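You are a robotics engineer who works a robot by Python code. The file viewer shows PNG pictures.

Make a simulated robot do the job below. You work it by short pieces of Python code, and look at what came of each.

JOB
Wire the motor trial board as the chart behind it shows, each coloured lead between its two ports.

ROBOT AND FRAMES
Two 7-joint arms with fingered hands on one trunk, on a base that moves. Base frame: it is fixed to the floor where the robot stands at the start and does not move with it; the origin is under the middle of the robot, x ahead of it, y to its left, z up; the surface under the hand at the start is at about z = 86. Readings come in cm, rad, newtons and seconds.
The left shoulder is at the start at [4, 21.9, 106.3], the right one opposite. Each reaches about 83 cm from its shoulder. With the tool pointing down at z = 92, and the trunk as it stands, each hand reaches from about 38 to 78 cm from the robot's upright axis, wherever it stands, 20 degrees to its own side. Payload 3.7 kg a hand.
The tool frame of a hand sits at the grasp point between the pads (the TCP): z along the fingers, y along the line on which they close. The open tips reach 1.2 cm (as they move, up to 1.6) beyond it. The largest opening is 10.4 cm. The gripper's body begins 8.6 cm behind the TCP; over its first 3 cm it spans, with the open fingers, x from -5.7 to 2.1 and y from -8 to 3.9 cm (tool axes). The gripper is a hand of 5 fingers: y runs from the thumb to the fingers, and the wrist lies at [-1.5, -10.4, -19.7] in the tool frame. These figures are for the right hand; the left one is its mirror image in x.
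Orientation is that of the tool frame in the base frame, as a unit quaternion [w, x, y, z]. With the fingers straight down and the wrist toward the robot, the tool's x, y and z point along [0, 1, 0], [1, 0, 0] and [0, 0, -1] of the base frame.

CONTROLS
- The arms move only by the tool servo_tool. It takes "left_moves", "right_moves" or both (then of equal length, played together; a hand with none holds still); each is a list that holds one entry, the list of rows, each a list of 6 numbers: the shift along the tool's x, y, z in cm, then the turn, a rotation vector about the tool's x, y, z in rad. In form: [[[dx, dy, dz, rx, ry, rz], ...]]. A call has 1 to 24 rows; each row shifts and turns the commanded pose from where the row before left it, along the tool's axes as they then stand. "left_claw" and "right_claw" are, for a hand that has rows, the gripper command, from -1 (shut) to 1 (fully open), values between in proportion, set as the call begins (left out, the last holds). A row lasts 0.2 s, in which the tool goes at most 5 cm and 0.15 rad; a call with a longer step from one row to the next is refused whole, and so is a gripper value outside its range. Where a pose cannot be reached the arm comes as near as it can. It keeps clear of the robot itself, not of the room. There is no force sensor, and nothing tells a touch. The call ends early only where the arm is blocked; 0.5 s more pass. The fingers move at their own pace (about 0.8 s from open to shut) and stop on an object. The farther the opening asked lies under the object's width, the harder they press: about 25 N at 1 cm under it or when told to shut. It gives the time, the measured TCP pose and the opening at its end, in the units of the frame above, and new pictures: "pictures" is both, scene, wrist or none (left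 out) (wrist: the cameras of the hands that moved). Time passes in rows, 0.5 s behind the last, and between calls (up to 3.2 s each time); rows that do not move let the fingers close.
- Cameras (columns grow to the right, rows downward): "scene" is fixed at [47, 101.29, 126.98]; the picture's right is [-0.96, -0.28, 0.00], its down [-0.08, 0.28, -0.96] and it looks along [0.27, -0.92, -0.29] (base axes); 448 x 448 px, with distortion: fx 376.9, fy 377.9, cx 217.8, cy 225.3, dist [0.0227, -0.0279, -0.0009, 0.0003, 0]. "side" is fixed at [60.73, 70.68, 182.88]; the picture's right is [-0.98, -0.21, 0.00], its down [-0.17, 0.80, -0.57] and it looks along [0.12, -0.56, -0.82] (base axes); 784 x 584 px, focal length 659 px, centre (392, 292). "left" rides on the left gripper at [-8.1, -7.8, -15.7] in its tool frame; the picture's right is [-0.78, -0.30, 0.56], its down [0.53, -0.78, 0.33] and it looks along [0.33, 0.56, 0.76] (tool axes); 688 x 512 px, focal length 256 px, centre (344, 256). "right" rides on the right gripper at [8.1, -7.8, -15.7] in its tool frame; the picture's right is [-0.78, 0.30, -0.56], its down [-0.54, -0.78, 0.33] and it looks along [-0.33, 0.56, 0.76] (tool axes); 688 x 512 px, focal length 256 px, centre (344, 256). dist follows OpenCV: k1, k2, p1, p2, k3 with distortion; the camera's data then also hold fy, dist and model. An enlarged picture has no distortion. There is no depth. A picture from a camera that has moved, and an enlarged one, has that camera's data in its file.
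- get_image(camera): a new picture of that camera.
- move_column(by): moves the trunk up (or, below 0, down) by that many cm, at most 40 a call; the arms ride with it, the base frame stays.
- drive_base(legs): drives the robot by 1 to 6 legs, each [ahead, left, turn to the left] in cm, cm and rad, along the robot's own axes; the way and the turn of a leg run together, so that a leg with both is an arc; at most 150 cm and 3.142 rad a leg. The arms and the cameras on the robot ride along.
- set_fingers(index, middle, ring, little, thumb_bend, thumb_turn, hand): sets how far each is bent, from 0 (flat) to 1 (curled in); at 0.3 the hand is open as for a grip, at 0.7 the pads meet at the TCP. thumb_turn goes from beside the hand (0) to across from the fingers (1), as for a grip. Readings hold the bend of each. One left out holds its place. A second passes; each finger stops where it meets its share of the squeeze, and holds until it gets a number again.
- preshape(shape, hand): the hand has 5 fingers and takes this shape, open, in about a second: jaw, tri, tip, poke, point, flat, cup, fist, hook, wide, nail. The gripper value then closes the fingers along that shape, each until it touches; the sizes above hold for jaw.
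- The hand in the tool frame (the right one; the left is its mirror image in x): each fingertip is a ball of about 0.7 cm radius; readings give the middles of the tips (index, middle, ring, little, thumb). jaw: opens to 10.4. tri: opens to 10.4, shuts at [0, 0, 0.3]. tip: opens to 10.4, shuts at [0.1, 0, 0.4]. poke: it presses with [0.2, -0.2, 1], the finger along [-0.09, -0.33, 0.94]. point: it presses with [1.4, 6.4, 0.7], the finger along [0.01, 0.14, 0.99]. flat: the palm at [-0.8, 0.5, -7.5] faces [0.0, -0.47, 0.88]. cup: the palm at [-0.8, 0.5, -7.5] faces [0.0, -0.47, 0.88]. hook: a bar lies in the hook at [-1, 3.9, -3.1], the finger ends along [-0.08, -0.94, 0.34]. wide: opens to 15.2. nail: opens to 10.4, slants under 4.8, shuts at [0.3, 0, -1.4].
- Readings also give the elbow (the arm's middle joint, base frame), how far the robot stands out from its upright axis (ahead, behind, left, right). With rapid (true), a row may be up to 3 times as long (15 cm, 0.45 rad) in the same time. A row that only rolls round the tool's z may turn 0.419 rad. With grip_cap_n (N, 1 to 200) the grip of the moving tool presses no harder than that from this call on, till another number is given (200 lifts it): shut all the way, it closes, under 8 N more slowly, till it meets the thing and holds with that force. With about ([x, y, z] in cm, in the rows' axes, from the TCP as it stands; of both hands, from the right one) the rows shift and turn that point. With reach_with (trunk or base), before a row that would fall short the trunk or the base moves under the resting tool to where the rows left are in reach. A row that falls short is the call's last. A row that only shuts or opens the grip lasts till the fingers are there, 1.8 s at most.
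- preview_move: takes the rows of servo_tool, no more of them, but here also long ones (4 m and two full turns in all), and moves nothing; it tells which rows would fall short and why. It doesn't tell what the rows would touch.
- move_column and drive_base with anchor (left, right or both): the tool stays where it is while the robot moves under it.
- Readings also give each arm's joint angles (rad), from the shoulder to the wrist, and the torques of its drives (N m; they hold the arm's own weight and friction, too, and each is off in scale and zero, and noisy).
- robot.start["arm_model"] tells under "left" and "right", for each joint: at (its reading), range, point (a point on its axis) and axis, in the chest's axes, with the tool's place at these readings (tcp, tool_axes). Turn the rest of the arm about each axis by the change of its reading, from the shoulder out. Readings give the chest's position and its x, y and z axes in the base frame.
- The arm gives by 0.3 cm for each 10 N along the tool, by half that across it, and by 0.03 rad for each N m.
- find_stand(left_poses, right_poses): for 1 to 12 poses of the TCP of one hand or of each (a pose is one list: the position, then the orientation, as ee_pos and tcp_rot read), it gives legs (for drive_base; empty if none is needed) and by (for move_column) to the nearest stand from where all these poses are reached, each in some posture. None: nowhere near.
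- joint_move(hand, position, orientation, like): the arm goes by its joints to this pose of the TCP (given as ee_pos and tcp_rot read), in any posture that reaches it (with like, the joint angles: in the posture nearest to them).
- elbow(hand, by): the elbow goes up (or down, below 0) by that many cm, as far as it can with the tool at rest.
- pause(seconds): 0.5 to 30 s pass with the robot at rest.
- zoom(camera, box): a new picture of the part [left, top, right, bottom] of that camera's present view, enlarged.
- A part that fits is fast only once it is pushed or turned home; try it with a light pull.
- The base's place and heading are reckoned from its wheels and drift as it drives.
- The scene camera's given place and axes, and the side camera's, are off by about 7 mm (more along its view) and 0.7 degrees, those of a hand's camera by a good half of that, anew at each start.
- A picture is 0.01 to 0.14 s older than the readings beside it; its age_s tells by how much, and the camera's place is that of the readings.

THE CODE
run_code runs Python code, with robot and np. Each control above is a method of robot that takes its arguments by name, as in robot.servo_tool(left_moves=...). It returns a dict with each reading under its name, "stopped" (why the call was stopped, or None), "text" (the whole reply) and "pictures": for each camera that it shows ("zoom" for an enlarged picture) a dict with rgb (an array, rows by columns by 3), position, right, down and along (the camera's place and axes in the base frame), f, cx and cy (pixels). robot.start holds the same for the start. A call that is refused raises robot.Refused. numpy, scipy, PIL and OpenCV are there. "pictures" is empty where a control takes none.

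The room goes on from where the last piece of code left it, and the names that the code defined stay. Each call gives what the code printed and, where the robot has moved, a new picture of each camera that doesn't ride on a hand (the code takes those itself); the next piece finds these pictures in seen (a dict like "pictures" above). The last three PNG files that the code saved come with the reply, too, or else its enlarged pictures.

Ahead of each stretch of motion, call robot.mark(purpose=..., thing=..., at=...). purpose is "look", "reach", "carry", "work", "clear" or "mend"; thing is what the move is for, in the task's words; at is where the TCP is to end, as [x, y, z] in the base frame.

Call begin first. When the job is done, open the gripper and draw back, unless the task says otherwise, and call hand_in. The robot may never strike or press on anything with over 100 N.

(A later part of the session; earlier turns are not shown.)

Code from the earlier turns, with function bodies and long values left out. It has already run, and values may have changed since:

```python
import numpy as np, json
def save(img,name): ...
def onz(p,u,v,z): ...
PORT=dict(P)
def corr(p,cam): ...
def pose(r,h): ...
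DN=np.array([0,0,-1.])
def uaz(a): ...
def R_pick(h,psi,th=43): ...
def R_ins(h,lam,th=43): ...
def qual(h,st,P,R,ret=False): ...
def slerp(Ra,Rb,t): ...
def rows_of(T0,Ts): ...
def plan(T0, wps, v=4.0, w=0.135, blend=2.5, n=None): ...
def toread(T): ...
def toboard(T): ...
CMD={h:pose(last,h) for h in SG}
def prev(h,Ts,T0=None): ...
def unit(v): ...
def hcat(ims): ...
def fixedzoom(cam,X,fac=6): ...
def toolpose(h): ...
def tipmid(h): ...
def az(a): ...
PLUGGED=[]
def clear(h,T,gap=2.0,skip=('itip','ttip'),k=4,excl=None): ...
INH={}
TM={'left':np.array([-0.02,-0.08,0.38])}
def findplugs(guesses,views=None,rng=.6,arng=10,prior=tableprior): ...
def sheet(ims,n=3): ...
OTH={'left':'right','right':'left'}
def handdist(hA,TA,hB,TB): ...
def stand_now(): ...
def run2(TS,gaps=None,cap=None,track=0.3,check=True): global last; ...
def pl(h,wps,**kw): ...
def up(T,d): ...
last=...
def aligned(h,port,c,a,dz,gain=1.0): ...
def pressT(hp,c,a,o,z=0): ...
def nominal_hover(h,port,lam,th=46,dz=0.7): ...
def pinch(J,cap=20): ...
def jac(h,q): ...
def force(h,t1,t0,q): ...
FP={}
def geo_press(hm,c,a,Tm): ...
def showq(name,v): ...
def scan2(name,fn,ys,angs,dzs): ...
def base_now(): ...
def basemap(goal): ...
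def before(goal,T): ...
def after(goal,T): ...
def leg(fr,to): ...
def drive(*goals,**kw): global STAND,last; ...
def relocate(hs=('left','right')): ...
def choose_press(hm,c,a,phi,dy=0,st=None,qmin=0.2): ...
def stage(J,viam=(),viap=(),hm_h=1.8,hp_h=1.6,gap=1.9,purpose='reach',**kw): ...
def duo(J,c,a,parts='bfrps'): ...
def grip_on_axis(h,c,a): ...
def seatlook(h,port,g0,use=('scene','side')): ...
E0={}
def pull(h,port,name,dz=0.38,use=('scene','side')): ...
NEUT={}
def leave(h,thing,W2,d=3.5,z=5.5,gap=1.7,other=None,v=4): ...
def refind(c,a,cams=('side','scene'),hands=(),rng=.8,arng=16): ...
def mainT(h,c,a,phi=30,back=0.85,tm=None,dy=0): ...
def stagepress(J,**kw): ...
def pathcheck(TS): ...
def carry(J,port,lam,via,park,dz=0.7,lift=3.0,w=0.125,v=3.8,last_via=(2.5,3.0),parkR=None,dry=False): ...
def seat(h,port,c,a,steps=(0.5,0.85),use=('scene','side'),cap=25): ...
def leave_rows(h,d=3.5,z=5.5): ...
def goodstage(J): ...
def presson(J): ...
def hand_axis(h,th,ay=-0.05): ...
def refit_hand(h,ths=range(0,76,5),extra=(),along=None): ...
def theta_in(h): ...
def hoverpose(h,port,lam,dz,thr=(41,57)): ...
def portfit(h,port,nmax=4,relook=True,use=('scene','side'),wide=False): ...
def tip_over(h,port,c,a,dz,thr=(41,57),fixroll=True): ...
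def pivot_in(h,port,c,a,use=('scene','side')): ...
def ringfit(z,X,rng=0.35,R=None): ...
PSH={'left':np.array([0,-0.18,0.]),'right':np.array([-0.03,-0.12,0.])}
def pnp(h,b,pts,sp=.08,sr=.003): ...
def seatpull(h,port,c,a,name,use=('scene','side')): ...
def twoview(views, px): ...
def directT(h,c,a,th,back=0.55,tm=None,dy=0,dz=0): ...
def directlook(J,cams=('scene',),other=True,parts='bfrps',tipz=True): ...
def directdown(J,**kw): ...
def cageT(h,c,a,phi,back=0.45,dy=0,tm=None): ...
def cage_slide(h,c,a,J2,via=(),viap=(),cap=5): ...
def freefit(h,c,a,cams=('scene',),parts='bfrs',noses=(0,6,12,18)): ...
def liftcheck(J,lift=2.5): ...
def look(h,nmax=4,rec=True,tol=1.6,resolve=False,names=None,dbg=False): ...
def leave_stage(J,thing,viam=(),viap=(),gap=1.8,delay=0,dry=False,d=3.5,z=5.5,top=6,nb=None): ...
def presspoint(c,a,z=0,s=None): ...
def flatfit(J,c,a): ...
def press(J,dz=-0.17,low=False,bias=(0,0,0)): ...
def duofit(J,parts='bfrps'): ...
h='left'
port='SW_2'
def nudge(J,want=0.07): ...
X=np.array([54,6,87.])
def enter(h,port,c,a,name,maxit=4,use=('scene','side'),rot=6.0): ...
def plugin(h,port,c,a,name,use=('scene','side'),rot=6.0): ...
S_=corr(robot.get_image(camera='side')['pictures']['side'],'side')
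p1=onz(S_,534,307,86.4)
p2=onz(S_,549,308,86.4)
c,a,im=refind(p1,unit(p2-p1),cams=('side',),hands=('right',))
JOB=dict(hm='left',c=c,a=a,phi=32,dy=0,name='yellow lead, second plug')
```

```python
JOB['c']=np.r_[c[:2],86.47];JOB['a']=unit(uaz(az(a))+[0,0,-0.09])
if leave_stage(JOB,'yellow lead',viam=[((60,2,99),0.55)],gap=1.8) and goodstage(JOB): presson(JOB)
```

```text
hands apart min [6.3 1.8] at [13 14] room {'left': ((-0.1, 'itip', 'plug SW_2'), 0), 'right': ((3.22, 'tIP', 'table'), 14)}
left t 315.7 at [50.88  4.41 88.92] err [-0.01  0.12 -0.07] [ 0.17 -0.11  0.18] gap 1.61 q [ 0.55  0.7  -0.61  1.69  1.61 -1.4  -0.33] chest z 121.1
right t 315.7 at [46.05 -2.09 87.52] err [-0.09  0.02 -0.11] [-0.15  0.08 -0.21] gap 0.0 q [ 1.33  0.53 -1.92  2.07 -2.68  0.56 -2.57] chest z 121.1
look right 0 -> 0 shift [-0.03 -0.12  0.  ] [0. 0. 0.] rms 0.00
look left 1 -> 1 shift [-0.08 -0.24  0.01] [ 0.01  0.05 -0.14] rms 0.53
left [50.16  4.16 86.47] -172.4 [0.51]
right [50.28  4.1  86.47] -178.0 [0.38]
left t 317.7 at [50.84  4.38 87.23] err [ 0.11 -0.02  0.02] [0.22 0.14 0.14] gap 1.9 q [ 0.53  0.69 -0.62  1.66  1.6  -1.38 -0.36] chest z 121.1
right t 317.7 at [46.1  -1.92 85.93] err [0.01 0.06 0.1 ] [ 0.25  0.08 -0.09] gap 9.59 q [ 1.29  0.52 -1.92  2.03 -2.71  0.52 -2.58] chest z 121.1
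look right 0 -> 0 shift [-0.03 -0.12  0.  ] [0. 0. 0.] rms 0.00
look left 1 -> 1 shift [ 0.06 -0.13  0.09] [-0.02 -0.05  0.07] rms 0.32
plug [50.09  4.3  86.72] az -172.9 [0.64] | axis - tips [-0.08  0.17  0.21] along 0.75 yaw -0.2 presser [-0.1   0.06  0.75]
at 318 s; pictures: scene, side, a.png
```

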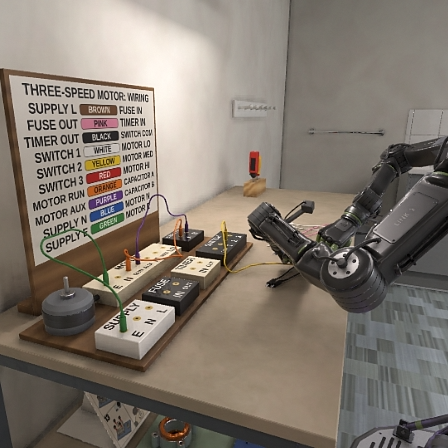

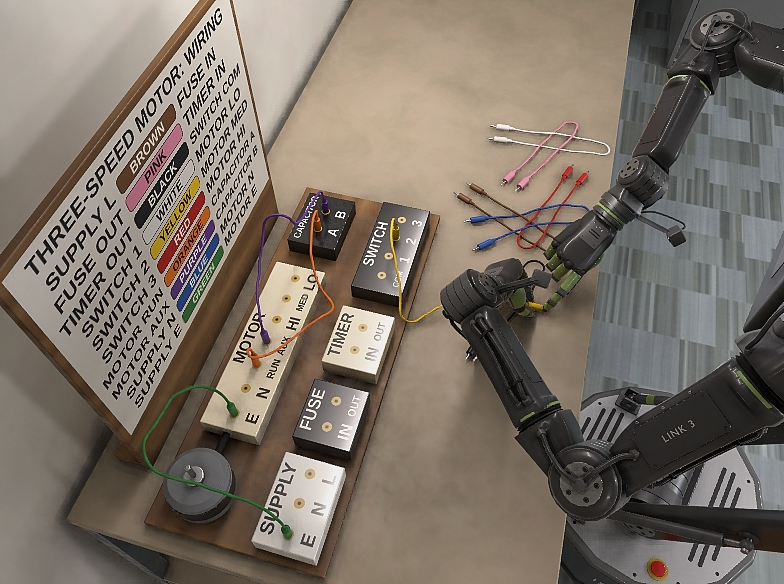

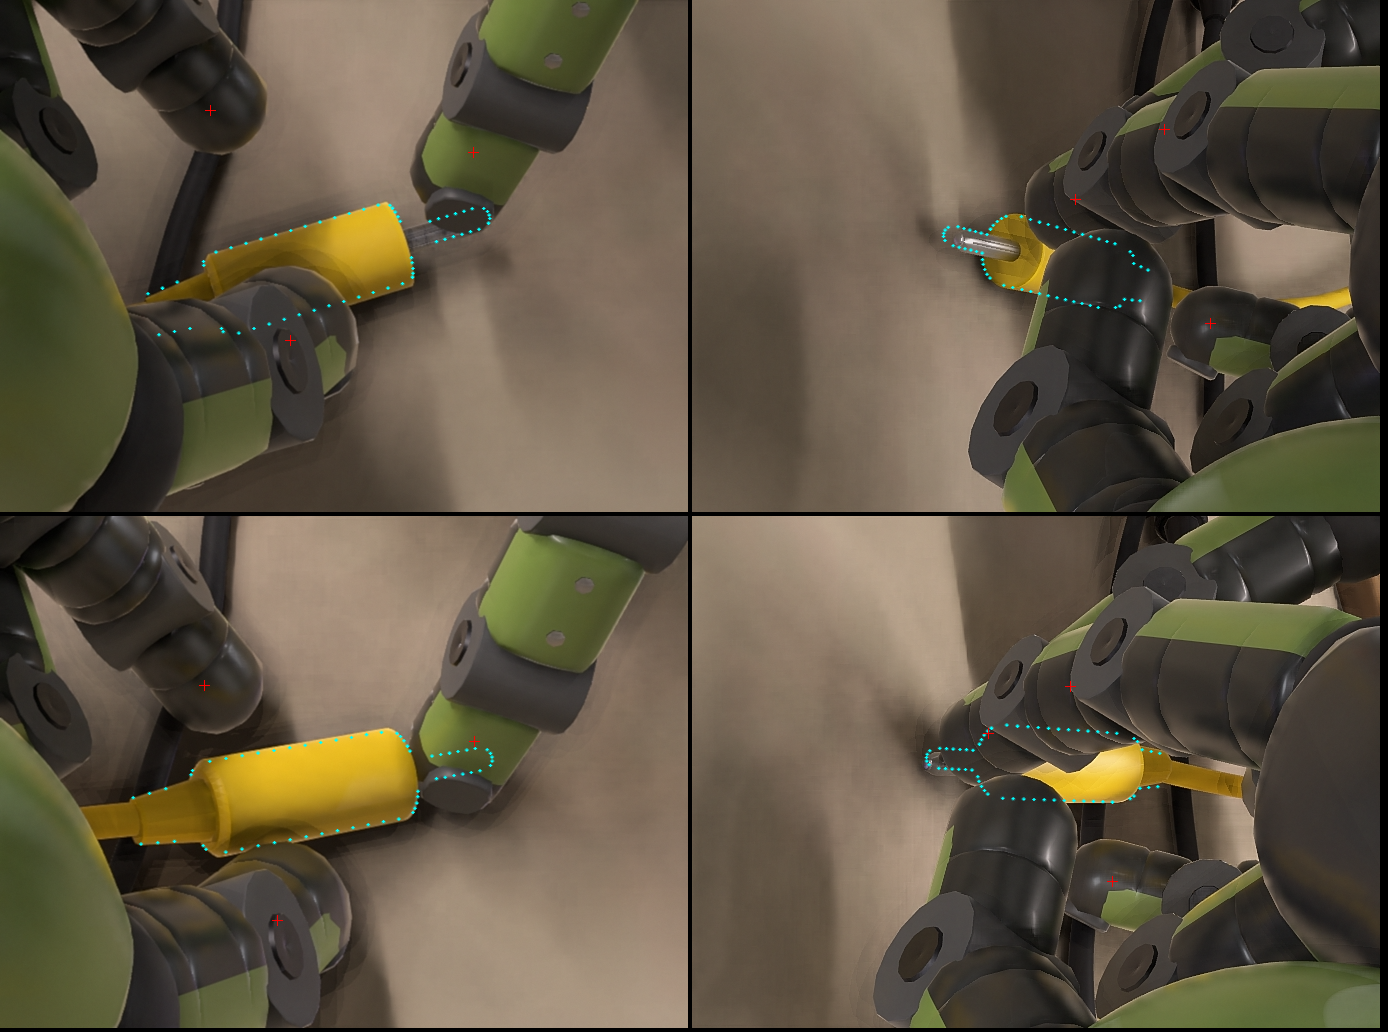

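```python
def carry(J,port,lam,via,park,dz=1.0,lift=3.0,w=0.125,v=3.8,last_via=(2.0,3.5),parkR=None,dry=False):
    hm=J['hm'];hp=OTH[hm];ct,at=INH[hm];at2=unit(np.array([at[0],0.5*at[1]-0.035,at[2]]));tm=tipmid(hm)*[1,0,1]+[0,-0.02,0];INH[hm]=(tm+((ct-tm)@at)*at2,at2)
    H=up(hoverpose(hm,port,lam,dz),-PSH[hm]);C=toboard(CMD[hm]);print('clear at seat',clear(hm,up(H,PSH[hm]+[0,0,-dz-1.4]),1.1,k=3),'q %.2f'%qual(hm,stand_now(),*up(H,-3)))
    W=([(C[0]+[0,0,lift],slerp(C[1],H[1],0.06))] if lift else [])+[(np.array(p,float),slerp(C[1],H[1],f)) for p,f in via]+[up(H,uaz(lam)*last_via[0]+[0,0,last_via[1]]),H]
    TS={hm:pl(hm,W,w=w,v=v)}
    if park is not None:
        Cp=toboard(CMD[hp]);TS[hp]=pl(hp,[(Cp[0]+park,Cp[1] if parkR is None else parkR)],v=3.8)
    print('rows',len(TS[hm]));d,e=pathcheck(TS)
    t=prev(hm,(TS[hm] if len(TS[hm])<22 else TS[hm][::-2][::-1])+[toread(up(H,-1.5)),toread(up(H,-3.6))])
    if not t.startswith('every'): print('PREVIEW',t);return False
    if dry or d[0]<1.5 or d[1]<0.7: print('not run');return False
    robot.mark(purpose='carry',thing=J['name']+' to '+port,at=H[0].tolist())
    ok=run2(TS)
    if ok:
        f=np.array(last[hm+'_fingertips']);ap=np.linalg.norm(f[0]-f[4]);print('tips',f[0],f[4],'apart %.2f'%ap);ok=ap>1.6
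    return ok
h='left';port='M_MED'
nudge(JOB,0.1);v=JOB['off'][2]
if -0.03<v<0.22:
    pinch(JOB);ok,im0=liftcheck(JOB);save(im0,'a.png')
    if ok and carry(JOB,port,190,via=[((60,8,100),0.4),((78,12,103),0.85)],park=[0,-14,6],last_via=(1,5)):
        c,a,im=portfit(h,port);save(sheet([im0,im],1),'a.png')
```

```text
left t 318.4 at [50.63  4.27 87.29] err [ 0.03 -0.12 -0.01] [ 0.16  0.14 -0.08] gap 1.59 q [ 0.53  0.69 -0.62  1.67  1.6  -1.38 -0.36] chest z 121.1
look right 0 -> 0 shift [-0.03 -0.12  0.  ] [0. 0. 0.] rms 0.00
look left 1 -> 1 shift [ 0.01 -0.18  0.06] [-0.01 -0.02 -0.02] rms 0.11
plug [50.03  4.28 86.72] az -173.6 [0.61] | axis - tips [-0.07  0.21  0.16] along 0.62 yaw -0.9 presser [-0.09 -0.03  0.86]
left t 320.0 at [50.59  4.31 87.25] err [-0.01 -0.08 -0.05] [ 0.16  0.14 -0.08] gap 0.57 q [ 0.52  0.69 -0.62  1.67  1.6  -1.38 -0.36] chest z 121.08
tips [-0.02  0.85  0.42] [-0.04 -1.2   0.3 ] apart 2.05
left t 321.1 at [50.55  4.27 89.93] err [-0.05 -0.12  0.13] [0.19 0.14 0.03] gap 0.57 q [ 0.55  0.71 -0.6   1.72  1.62 -1.4  -0.3 ] chest z 121.05
right t 321.1 at [45.08 -4.04 89.96] err [-0.06 -0.13  0.13] [-0.15 -0.06 -0.05] gap 9.6 q [ 1.43  0.6  -1.96  2.15 -2.63  0.53 -2.58] chest z 121.05
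tips [-0.02  0.85  0.42] [ 0.02 -1.11  0.35] apart 1.96
in hand [-0.43  0.16  0.85] [-0.65 -0.04  0.76] th 49 along 0.62 [0.49]
clear at seat [(1.12, 'ttip', 'M_LO'), (1.34, 'itip', 'M_LO'), (2.25, 'iDIP', 'M_LO')] q 0.47
rows 15
  hands apart min [9.2 3. ] at [0 0] room {'left': ((3.47, 'ttip', 'M_LO'), 14), 'right': ((6.18, 'tIP', 'table'), 0)}
left t 325.4 at [90.58 14.09 94.91] err [ 0.02 -0.11 -0.19] [ 0.33  0.12 -0.01] gap 0.37 q [ 0.98  0.6  -0.56  0.93  1.16 -0.82 -1.36] chest z 121.26
right t 325.4 at [ 45.38 -17.94  95.91] err [ 0.17 -0.04  0.07] [ 0.13 -0.36 -0.01] gap 9.6 q [ 2.1   0.78 -2.56  2.12 -2.78 -0.04 -2.28] chest z 121.26
tips [-0.28  0.94  0.46] [ 0.02 -1.11  0.35] apart 2.07
look left 5 -> 5 shift [ 0.08 -0.28  0.03] [0.1  0.06 0.02] rms 0.89
in hand [-0.63  0.01  0.58] [-0.64 -0.15  0.75] th 50 off [-0.22  0.16 -0.15] along 0.44 [0.75 0.74 0.49] 
 tip-port [-0.32  0.07  0.87] axis [-0.02  0.1  -0.99]
at 330 s; pictures: scene, side, a.png
```

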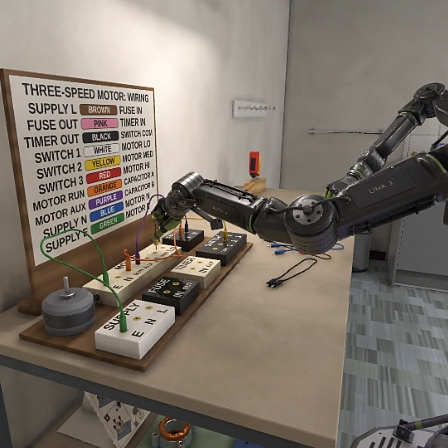

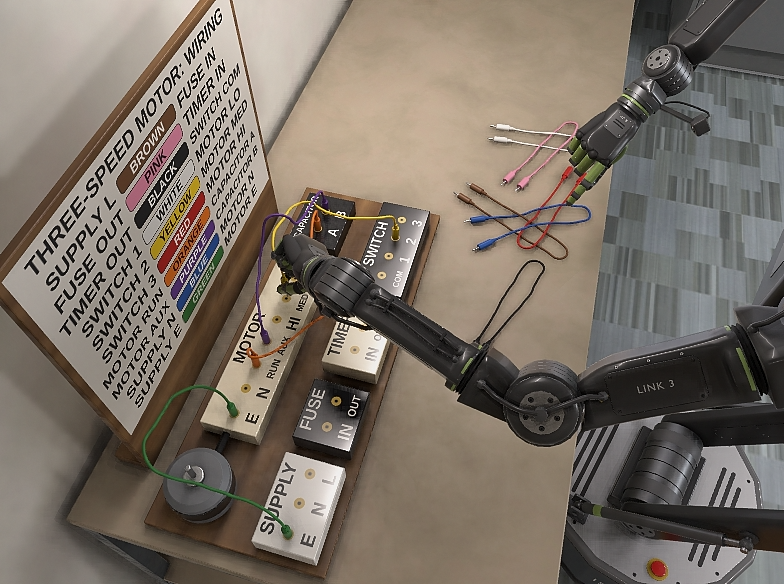

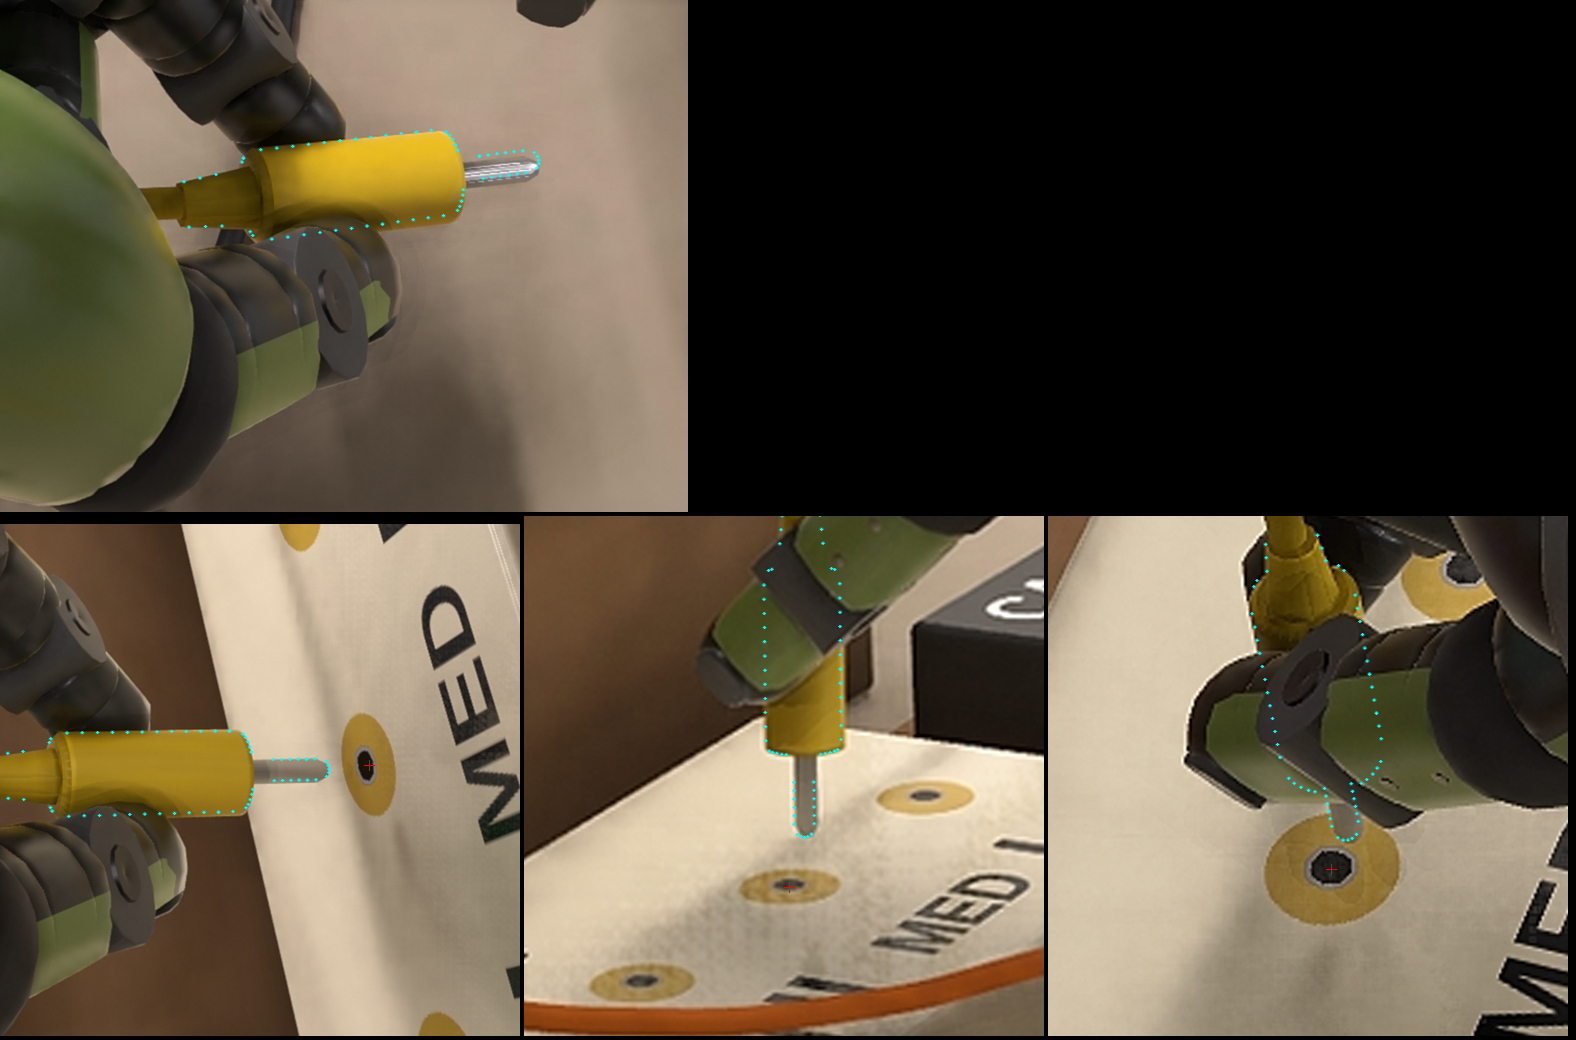

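```python
ok,c,a=plugin(h,port,c,a,'yellow lead',rot=5)
```

```text
left t 331.9 at [90.88 14.56 94.59] err [0.04 0.17 0.11] [ 0.34 -0.05 -0.05] gap 0.37 q [ 0.94  0.6  -0.5   0.9   1.26 -0.78 -1.45] chest z 121.26
look left 2 -> 4 shift [ 0.01 -0.21 -0.05] [ 0.61  0.44 -0.01] rms 1.80
in hand [-0.62 -0.    0.57] [-0.65 -0.15  0.74] th 49 off [-0.22  0.17 -0.16] along 0.38 [0.84 0.7  0.38] 
 tip-port [-0.09  0.16  0.4 ] axis [-0.02  0.03 -1.  ]
left t 332.7 at [90.89 14.28 94.31] err [-0.02  0.03  0.03] [-0.32 -0.14  0.08] gap 0.37 q [ 0.94  0.59 -0.5   0.9   1.26 -0.77 -1.46] chest z 121.26
look left 2 -> 4 shift [-0.07 -0.35 -0.05] [ 0.51  0.45 -0.04] rms 1.77
in hand [-0.62 -0.01  0.58] [-0.65 -0.16  0.74] th 49 off [-0.22  0.17 -0.15] along 0.38 [0.79 0.67 0.34] 
 tip-port [-0.09  0.    0.03] axis [-0.02  0.03 -1.  ]
left t 334.1 at [90.97 14.41 94.53] err [-0.02  0.16  0.08] [-0.21 -0.13  0.12] gap 0.37 q [ 0.94  0.59 -0.5   0.9   1.26 -0.77 -1.46] chest z 121.26
look left 2 -> 4 shift [ 0.05 -0.23  0.01] [ 0.65  0.52 -0.03] rms 1.91
in hand [-0.63 -0.    0.57] [-0.65 -0.15  0.74] th 49 off [-0.19  0.19 -0.13] along 0.46 [0.75 0.75 0.34] 
 tip-port [-0.01 -0.04  0.29] axis [-0.02  0.02 -1.  ]
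left t 335.0 at [90.82 14.41 93.91] err [-0.17  0.12  0.2 ] [-0.28 -0.14 -0.03] gap 0.37 q [ 0.93  0.59 -0.5   0.89  1.27 -0.76 -1.48] chest z 121.26
look left 2 -> 4 shift [-0.13 -0.13  0.06] [-0.14  0.2   0.07] rms 0.72
in hand [-0.63  0.01  0.53] [-0.64 -0.15  0.75] th 50 off [-0.25  0.12 -0.19] along 0.41 [0.69 0.77 0.36] 
 tip-port [-0.03  0.05 -0.29] axis [ 0.    0.01 -1.  ]
left t 336.1 at [91.11 14.31 92.93] err [ 0.1  -0.08  0.83] [-0.39 -0.51  0.06] gap 0.31 q [ 0.93  0.57 -0.49  0.84  1.29 -0.74 -1.52] chest z 121.18
look left 2 -> 4 shift [ 0.   -0.15  0.07] [-0.15  0.3   0.13] rms 0.66
  gap 0.50 top leans [ 3.1 -1.4] [0.8  0.64 0.39] off [-0.41 -0.19  0.02] along 0.32 read-cmd [ 0.1  -0.08  0.83] fgap 0.31
  force [3.65 0.12 7.86]
left t 336.9 at [91.63 14.55 92.47] err [0.84 0.01 1.22] [-0.99 -0.94  0.47] gap 0.33 q [ 0.92  0.57 -0.47  0.83  1.3  -0.73 -1.55] chest z 121.07
look left 2 -> 4 shift [ 0.1  -0.13 -0.08] [-0.13  0.26  0.08] rms 0.74
  gap 0.30 top leans [ 7.2 -7.4] [0.55 0.41 0.36] off [-0.53 -0.4   0.02] along 0.43 read-cmd [0.84 0.   1.22] fgap 0.33
  force [25.67 -2.54 12.55]
entered True gap 0.30 ['CAP_B', 'M_AUX', 'M_RUN', 'CAP_A', 'SUP_E', 'M_E', 'SW_2']
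at 337 s; pictures: scene, side, a.png
```

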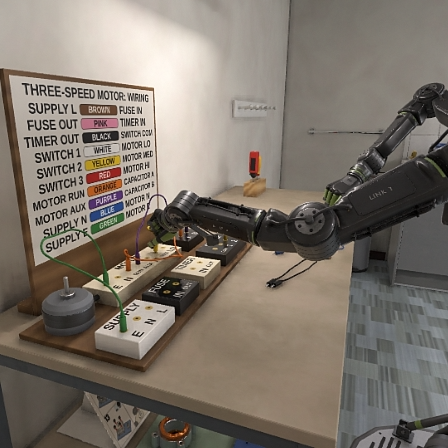

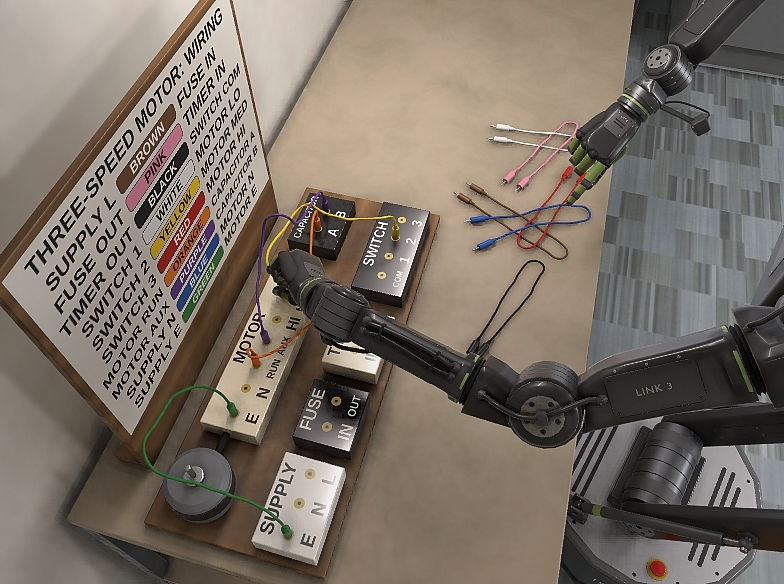

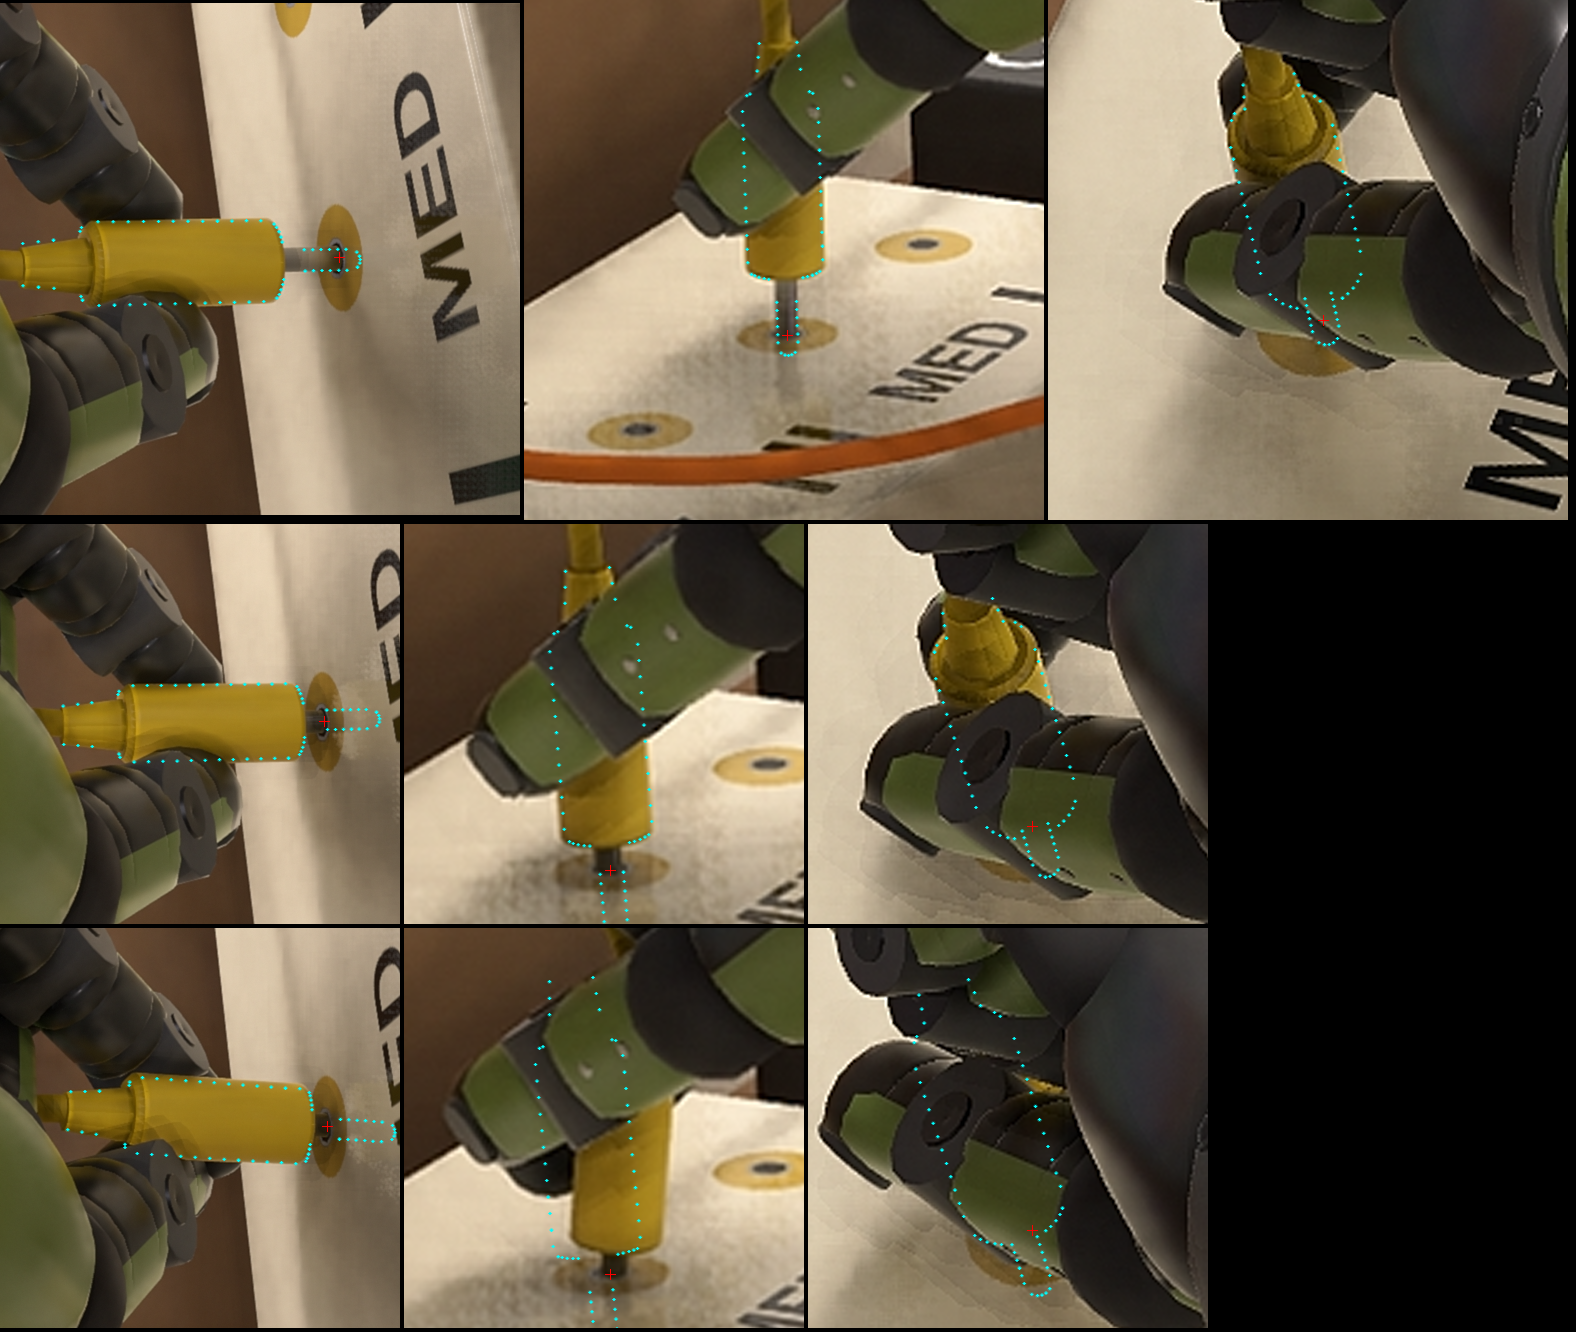

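```python
def regrip(h,port,name,lam,th=52,unload=True,zg=2.4,use=('scene','side')):
    P_=PORT[port];R=R_ins(h,lam,th);G=(P_+[0,0,zg]-R@TM[h]-PSH[h],R);C=toboard(CMD[h]);M=toboard(pose(last,h))
    robot.mark(purpose='mend',thing=name+' into '+port,at=G[0].tolist())
    if unload: N=(M[0]+[0,0,0.1],C[1]);run2({h:[toread(up(C,(N[0]-C[0])*.5)),toread(N)]},track=0,check=False)
    run2({h:[CMD[h]]+pl(h,[G],v=0.8,w=0.08)},gaps={h:1.8},cap=20,track=0,check=False)
    look(h,3,rec=False,tol=1.2);T=toolpose(h);INH[h]=(T[1].T@(P_+[0,0,1.8]-T[0]),T[1].T@DN)
    gap,c,a,im=seatlook(h,port,0.45,use);g=T[0]+T[1]@tipmid(h);print('  tips - port',g-P_);return gap,c,a,im
def repinch(h,port,c,a,cap=22):
    T=toolpose(h);g=T[0]+T[1]@tipmid(h);d=(grip_on_axis(h,c,a)-g)*[1,1,0];C=up(toboard(CMD[h]),d)
    if np.linalg.norm(d)>0.16: run2({h:[toread(C)]},track=0,check=False)
    run2({h:[toread(C)]*2},gaps={h:0},cap=cap,track=0,check=False);return seatlook(h,port,0.45)
gap,c,a,im=regrip(h,port,'yellow lead',190);save(im,'a.png')
```

```text
left t 337.7 at [91.8  14.52 92.56] err [ 0.17 -0.03 -0.01] [-0.43 -0.    0.02] gap 0.33 q [ 0.95  0.55 -0.48  0.79  1.31 -0.75 -1.57] chest z 121.17
left t 339.4 at [90.57 14.17 93.18] err [-0.05  0.04  0.04] [ 0.08 -0.08  0.16] gap 1.85 q [ 1.01  0.56 -0.58  0.84  1.15 -0.85 -1.39] chest z 121.1
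look left 3 -> 4 shift [ 0.04 -0.28  0.03] [ 0.54  0.26 -0.05] rms 1.45
look left 3 -> 4 shift [ 0.04 -0.29  0.02] [ 0.43  0.22 -0.09] rms 1.63
  gap 0.51 top leans [ 1.9 -2. ] [0.64 0.57 0.61] off [ 0.05 -0.26 -0.01] along 0.39 read-cmd [-0.05  0.04  0.04] fgap 1.85
  tips - port [0.   0.17 2.27]
at 339 s; pictures: scene, side, a.png
```

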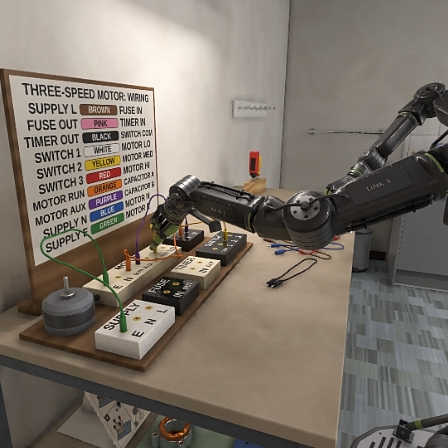

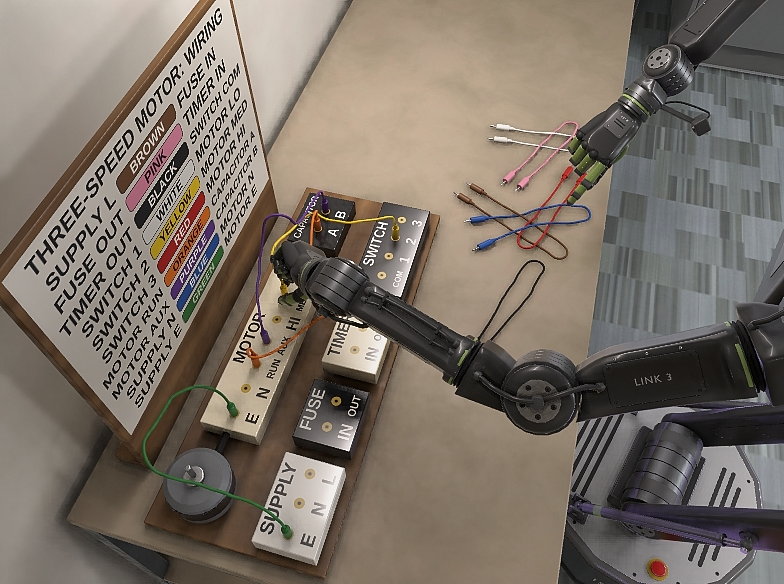

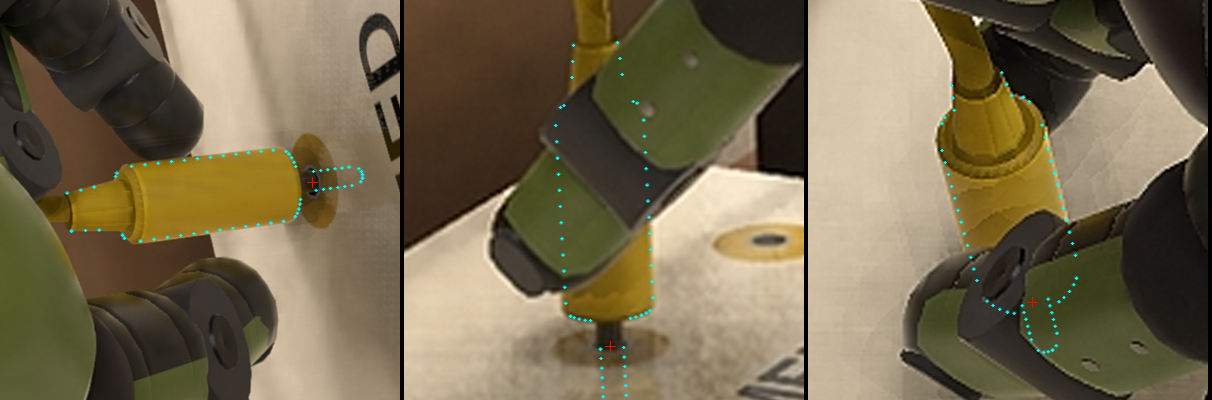

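```python
def repinch(h,port,c,a,cap=22):
    T=toolpose(h);g=T[0]+T[1]@(tipmid(h)+[0,0.12,0]);d=(grip_on_axis(h,c,a)-g)*[1,1,0];C=up(toboard(CMD[h]),d);print('  centring',d)
    if np.linalg.norm(d)>0.18: run2({h:[toread(C)]},track=0,check=False)
    run2({h:[toread(C)]*2},gaps={h:0},cap=cap,track=0,check=False);return seatlook(h,port,0.45)
def seat(h,port,c,a,steps=(0.5,0.85),use=('scene','side'),cap=22):
    P_=PORT[port];rem=(c+1.35*a-P_)[2];C=toboard(CMD[h]);E0[h]=toboard(pose(last,h))[0]-C[0];ims=[]
    d=(P_-grip_on_axis(h,c,a))*[1,1,0];t0=np.array(last[h+'_joint torques']);ff=-C[1][:,1]*[1,1,0]*0.12
    rows=((.7,0,(rem-.45)*.6),(1,.3,rem-.35),(1,1,rem+steps[0])) if rem>0.7 else ((.7,.5,rem),(1,1,rem+steps[0]))
    run2({h:[toread(up(C,d*f+ff*k+[0,0,-z])) for f,k,z in rows]},cap=cap,track=0,check=False)
    gap,c,a,im=seatlook(h,port,0.4,use);ims.append(im)
    for s in steps[1:]:
        if gap<0.07: break
        if abs(offn(h))>0.3: print('  grip is off centre: regrip');break
        hg=(grip_on_axis(h,c,a)-P_)[2]+0.5;d=np.clip(a*[1,1,0]*hg*1.4,-.3,.3)+ff*.5;C=toboard(CMD[h])
        run2({h:[toread(up(C,d*.8+[0,0,-s*.45])),toread(up(C,d+[0,0,-s]))]},track=0,check=False)
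        gap,c,a,im=seatlook(h,port,0.1,use);ims.append(im);print('  force',force(h,last[h+'_joint torques'],t0,np.array(last[h+'_joint angles'])))
    return gap,c,a,ims
def offn(h):
    ct,at=INH[h];n=unit(np.cross(at,[0,1.,0]));n*=np.sign(n[2]);return float((ct-tipmid(h))@n)
robot.mark(purpose='work',thing='yellow lead into M_MED',at=(PORT[port]+[0,0,2]).tolist())
gap,c,a,im=repinch(h,port,c,a);print('offn %.2f'%offn(h))
if abs(offn(h))<0.2: ok,c,a=seatpull(h,port,c,a,'yellow lead')
else: save(im,'a.png')
```

```text
centring [ 0.03 -0.15 -0.  ]
left t 340.3 at [90.67 14.04 93.09] err [ 0.02  0.05 -0.05] [-0.04  0.06  0.11] gap 0.73 q [ 1.01  0.56 -0.58  0.84  1.15 -0.85 -1.38] chest z 121.1
look left 3 -> 4 shift [-0.02 -0.19 -0.03] [0.63 0.45 0.04] rms 1.71
  gap 0.50 top leans [ 1.  -0.9] [0.8  0.64 0.45] off [ 0.08 -0.12 -0.  ] along 0.37 read-cmd [ 0.02  0.05 -0.05] fgap 0.73
offn 0.06
left t 341.1 at [90.58 14.07 92.84] err [-0.01 -0.11  0.7 ] [-0.62 -0.72  0.25] gap 0.63 q [ 1.    0.56 -0.58  0.83  1.16 -0.83 -1.4 ] chest z 121.13
look left 3 -> 4 shift [ 0.11 -0.28 -0.1 ] [ 0.56  0.34 -0.03] rms 1.67
  gap 0.49 top leans [ 0.6 -3.8] [0.73 0.64 0.41] off [ 0.02 -0.11 -0.01] along 0.32 read-cmd [-0.01 -0.11  0.69] fgap 0.63
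left t 341.8 at [90.61 14.21 92.34] err [ 0.07 -0.28  1.05] [-0.51 -0.71 -0.07] gap 0.58 q [ 0.99  0.56 -0.57  0.82  1.17 -0.82 -1.42] chest z 121.13
look left 3 -> 4 shift [-0.09 -0.24 -0.01] [0.62 0.32 0.03] rms 1.58
  gap -0.02 top leans [ 0.1 -2.3] [0.82 0.64 0.39] off [ 0.06 -0.16 -0.01] along 0.29 read-cmd [ 0.06 -0.28  1.05] fgap 0.58
  force [ 4.86 -3.9  13.82]
left t 342.7 at [90.61 14.09 92.66] err [ 0.02 -0.07 -0.21] [-0.04  0.06  0.11] gap 0.52 q [ 1.    0.56 -0.58  0.84  1.15 -0.84 -1.39] chest z 121.22
look left 2 -> 4 shift [ 0.03 -0.24  0.03] [-0.01 -0.06  0.06] rms 0.53
  gap -0.02 top leans [-1.8 -0.3] [0.7  0.66 0.34] off [ 0.15 -0.12  0.  ] along 0.41 read-cmd [ 0.02 -0.07 -0.21] fgap 0.52
gap -0.02 ['CAP_B', 'M_AUX', 'M_RUN', 'CAP_A', 'SUP_E', 'M_E', 'SW_2', 'M_MED']
at 343 s; pictures: scene, side, a.png
```

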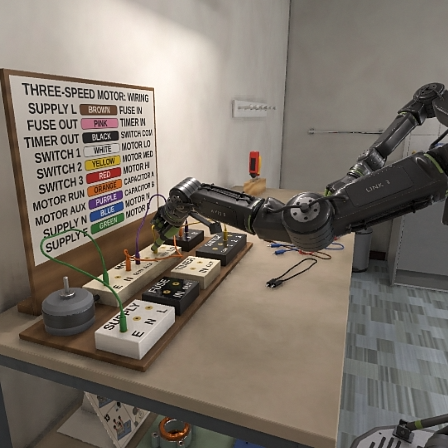

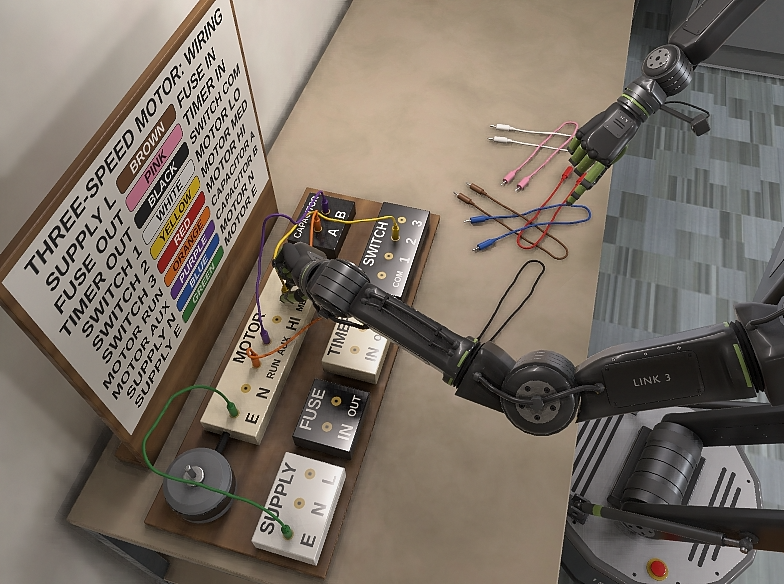

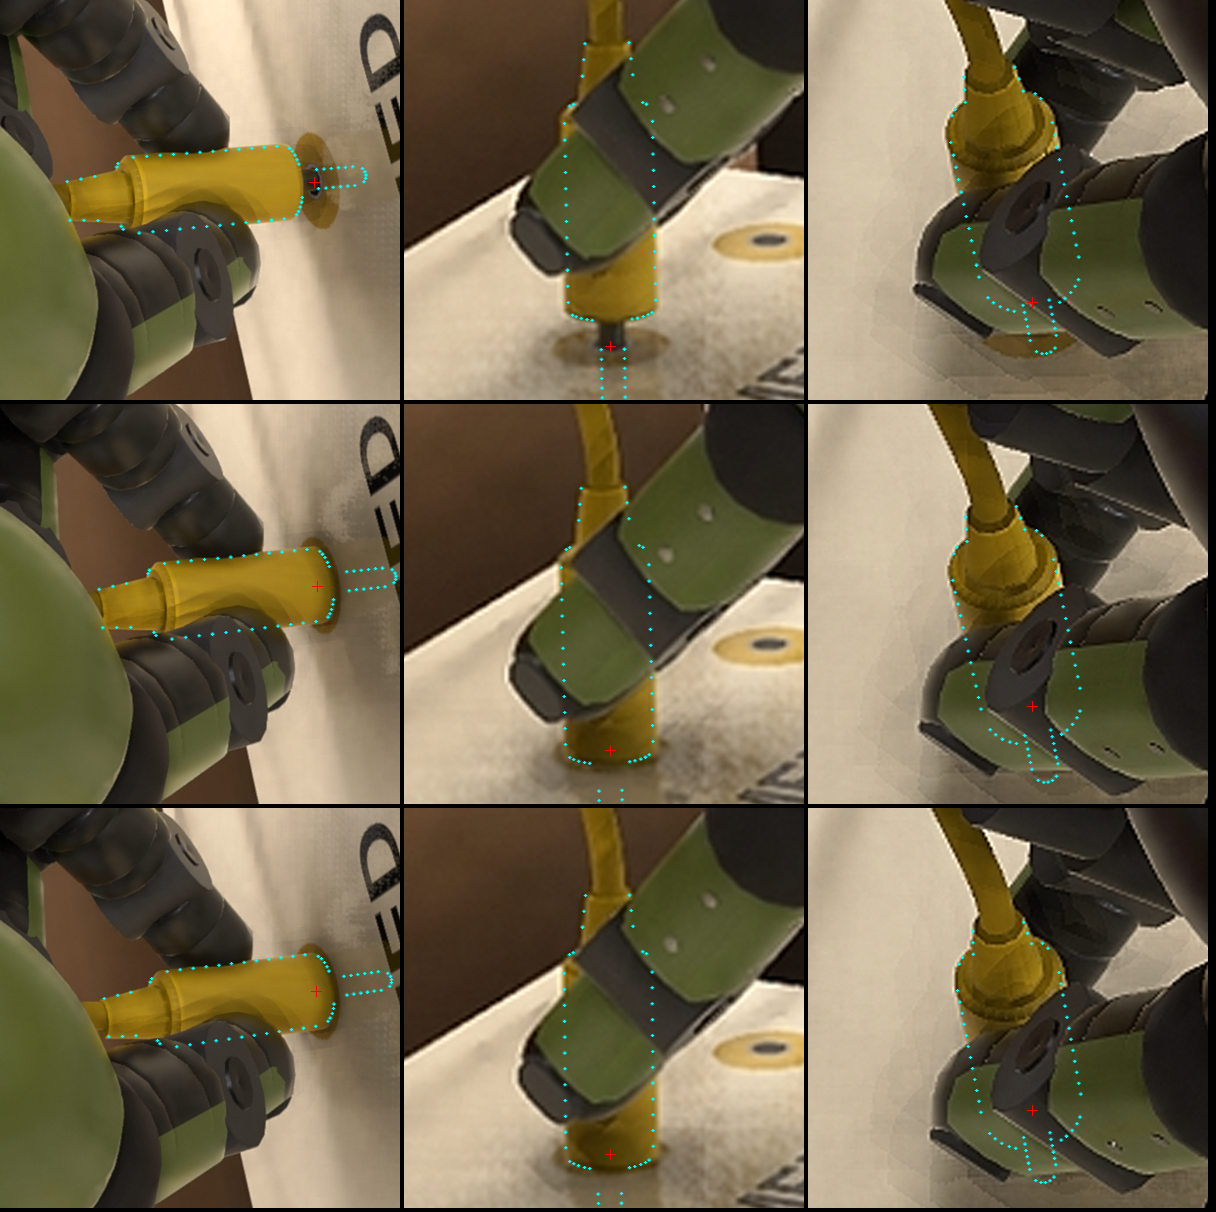

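```python
FP['blue'],im=findplugs([(62.3,-13.5,23),(60.1,-7.7,40)]);save(im,'a.png')
c,a=FP['blue'][0];c=np.r_[c[:2],86.36]
def pickq2(hm,c,a,st,phi,dy):
    Tm=mainT(hm,c,a,phi,dy=dy);m=qual(hm,st,*Tm)
    if m<0.15: return m,-1,None
    key=(hm,tuple(np.round(c,1)),round(az(a)),phi,dy)
    if key not in GP: GP[key]=geo_press(hm,c,a,Tm)
    r=[(qual(OTH[hm],st,*T),o) for s,o,T in GP[key]];b=max(r) if r else (-1,None);return m,b[0],b[1]
GP={};res=[]
for phi,dy in((30,-10),(38,-10),(30,-15),(38,-15)):
    for y in(-20,-25,-30,-35,-40):
        for an in range(-10,31,5):
            for dz in(15,5):
                st=(9.3+0.067*y,y,an,dz);m,p,o=pickq2('left',c,a,st,phi,dy)
                if min(m,p)>0.2: res.append((round(min(m,p),2),round(m,2),round(p,2),y,an,dz,phi,dy,o))
for dz in(15,5):
    for r in sorted([r for r in res if r[5]==dz],reverse=True)[:8]: print(r)
```

```text
plug [ 62.25 -13.45  86.37] 22.2 [0.97 0.9 ]
plug [60.12 -7.7  86.41] 40.4 [0.9  0.92]
(np.float64(0.38), np.float64(0.38), np.float64(0.43), -35, 20, 15, 38, -15, (105, -12, -15))
(np.float64(0.38), np.float64(0.38), np.float64(0.43), -35, 20, 15, 30, -15, (105, -12, -15))
(np.float64(0.37), np.float64(0.39), np.float64(0.37), -40, 25, 15, 30, -15, (105, -12, -15))
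(np.float64(0.37), np.float64(0.38), np.float64(0.37), -40, 25, 15, 38, -15, (105, -12, -15))
(np.float64(0.35), np.float64(0.35), np.float64(0.44), -30, 15, 15, 38, -15, (105, -12, -15))
(np.float64(0.34), np.float64(0.34), np.float64(0.44), -30, 15, 15, 30, -15, (105, -12, -15))
(np.float64(0.34), np.float64(0.34), np.float64(0.43), -35, 20, 15, 38, -10, (105, -12, -15))
(np.float64(0.34), np.float64(0.34), np.float64(0.37), -40, 25, 15, 38, -10, (105, -12, -15))
(np.float64(0.43), np.float64(0.43), np.float64(0.6), -40, 25, 5, 38, -15, (105, -12, -15))
(np.float64(0.42), np.float64(0.47), np.float64(0.42), -40, 20, 5, 30, -15, (105, -12, -15))
(np.float64(0.42), np.float64(0.46), np.float64(0.42), -40, 20, 5, 38, -15, (105, -12, -15))
(np.float64(0.42), np.float64(0.44), np.float64(0.42), -40, 20, 5, 38, -10, (105, -12, -15))
(np.float64(0.42), np.float64(0.42), np.float64(0.47), -35, 15, 5, 30, -15, (105, -12, -15))
(np.float64(0.41), np.float64(0.41), np.float64(0.47), -35, 15, 5, 38, -15, (105, -12, -15))
(np.float64(0.4), np.float64(0.4), np.float64(0.64), -35, 20, 5, 38, -15, (105, -12, -15))
(np.float64(0.4), np.float64(0.4), np.float64(0.6), -40, 25, 5, 30, -15, (105, -12, -15))
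at 343 s; pictures: a.png
```

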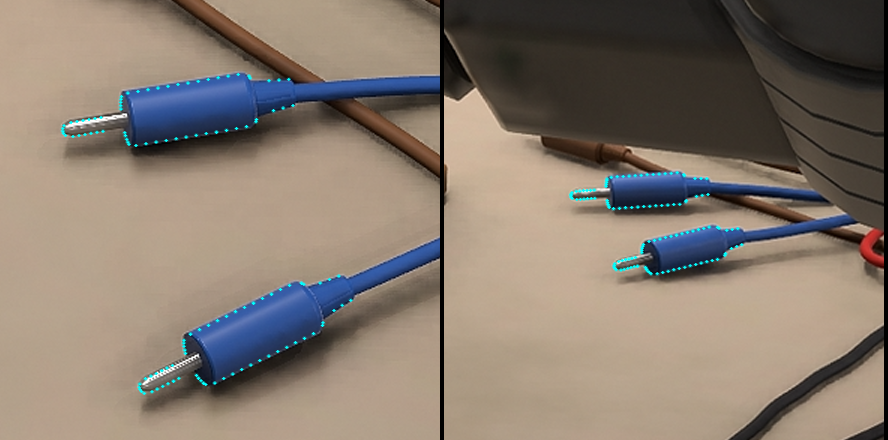

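```python
goal=(7.2,-32,17);stg=(goal[0],goal[1],goal[2],15)
c,a=FP['blue'][0];c=np.r_[c[:2],86.42];a=unit(uaz(az(a))+[0,0,-0.04])
JOB=dict(hm='left',c=c,a=a,phi=35,dy=-10,name='blue lead',side=0.1)
Tm=mainT('left',c,a,35,dy=-10);print([(round(s,2),o,round(qual('right',stg,*T),2),np.round(handdist('left',Tm,'right',T),1)) for s,o,T in geo_press('left',c,a,Tm) if qual('right',stg,*T)>0.2],qual('left',stg,*Tm))
JOB['po']=(105,-12,-15);Tp=pressT('right',c,a,JOB['po'])
Pm=before(goal,(Tm[0]+[0,4,12],R_pick('left',-15,33)));Pp=before(goal,up(Tp,[0,-10,11]));print(Pm[0],az(Pm[1][:,1])-90,Pp[0])
N=NEUT['left'];Wl=leave_rows('left')+[(np.array([74,8,103.]),R_pick('left',-150,10)),((np.array([74,8,103.])+Pm[0])/2,R_pick('left',-100,25)),Pm]
A_=[toread(N)]+plan(toread(N),[toread(w) for w in Wl],v=4,w=0.145,blend=1.3);B_=pl('right',[Pp],n=len(A_));print(len(A_));pathcheck({'left':A_,'right':B_})
def prev2(TS):
    n=max(len(v) for v in TS.values());TS={k:list(v)+[v[-1]]*(n-len(v)) for k,v in TS.items()}
    return robot.preview_move(**{k+'_moves':[rows_of(CMD[k],v if n<=24 else v[::-2][::-1])] for k,v in TS.items()})['text']
Al=A_+plan(A_[-1],[toread(before(goal,up(Tm,6))),toread(before(goal,Tm))]);Bl=B_+plan(B_[-1],[toread(before(goal,up(Tp,[0,-2,6]))),toread(before(goal,Tp))])
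print(prev2({'left':A_,'right':B_})[:400]);print(prev2({'left':Al,'right':Bl})[:400])
```

```text
[(np.float64(0.48), (120, -12, -30), np.float64(0.27), array([4.1, 1.5])), (np.float64(0.4), (105, -12, -15), np.float64(0.44), array([2.5, 1.2]))] 0.3214884383656223
[66.5  -9.46 99.04] -53.154233249848204 [ 60.07 -27.67  96.87]
23
  hands apart min [14.2  9.7] at [22 22] room {'left': ((0.08, 'itip', 'plug M_MED'), 0), 'right': ((11.39, 'tIP', 'table'), 0)}
right hand would fall short: row 3 (row 3: joint 3, 5 at its end (1 is at the shoulder); short by 0.8 cm and 0.017 rad; another posture of the arm reaches the last pose; with reach_with the robot looks for a place from which the rows are in reach)
left fingertips at the last pose, as now bent (base frame): [[67.3, -8.9, 99.1], [63.9, -6.2, 103.8], [62.6, -5.0, 103.4], [61.7, -4.0, 103.1], [65.6, -
right hand would fall short: row 2, 3, 4, 5, 6, 7, 8, 9, 10 (row 2: joint 3, 5 at its end (1 is at the shoulder); short by 1.6 cm and 0.017 rad; another posture of the arm reaches the last pose; with reach_with the robot looks for a place from which the rows are in reach)
left fingertips at the last pose, as now bent (base frame): [[64.7, -11.7, 87.1], [60.2, -10.8, 91.7], [58.5, -10.3, 91.2], [57
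at 343 s; pictures: scene, side
```

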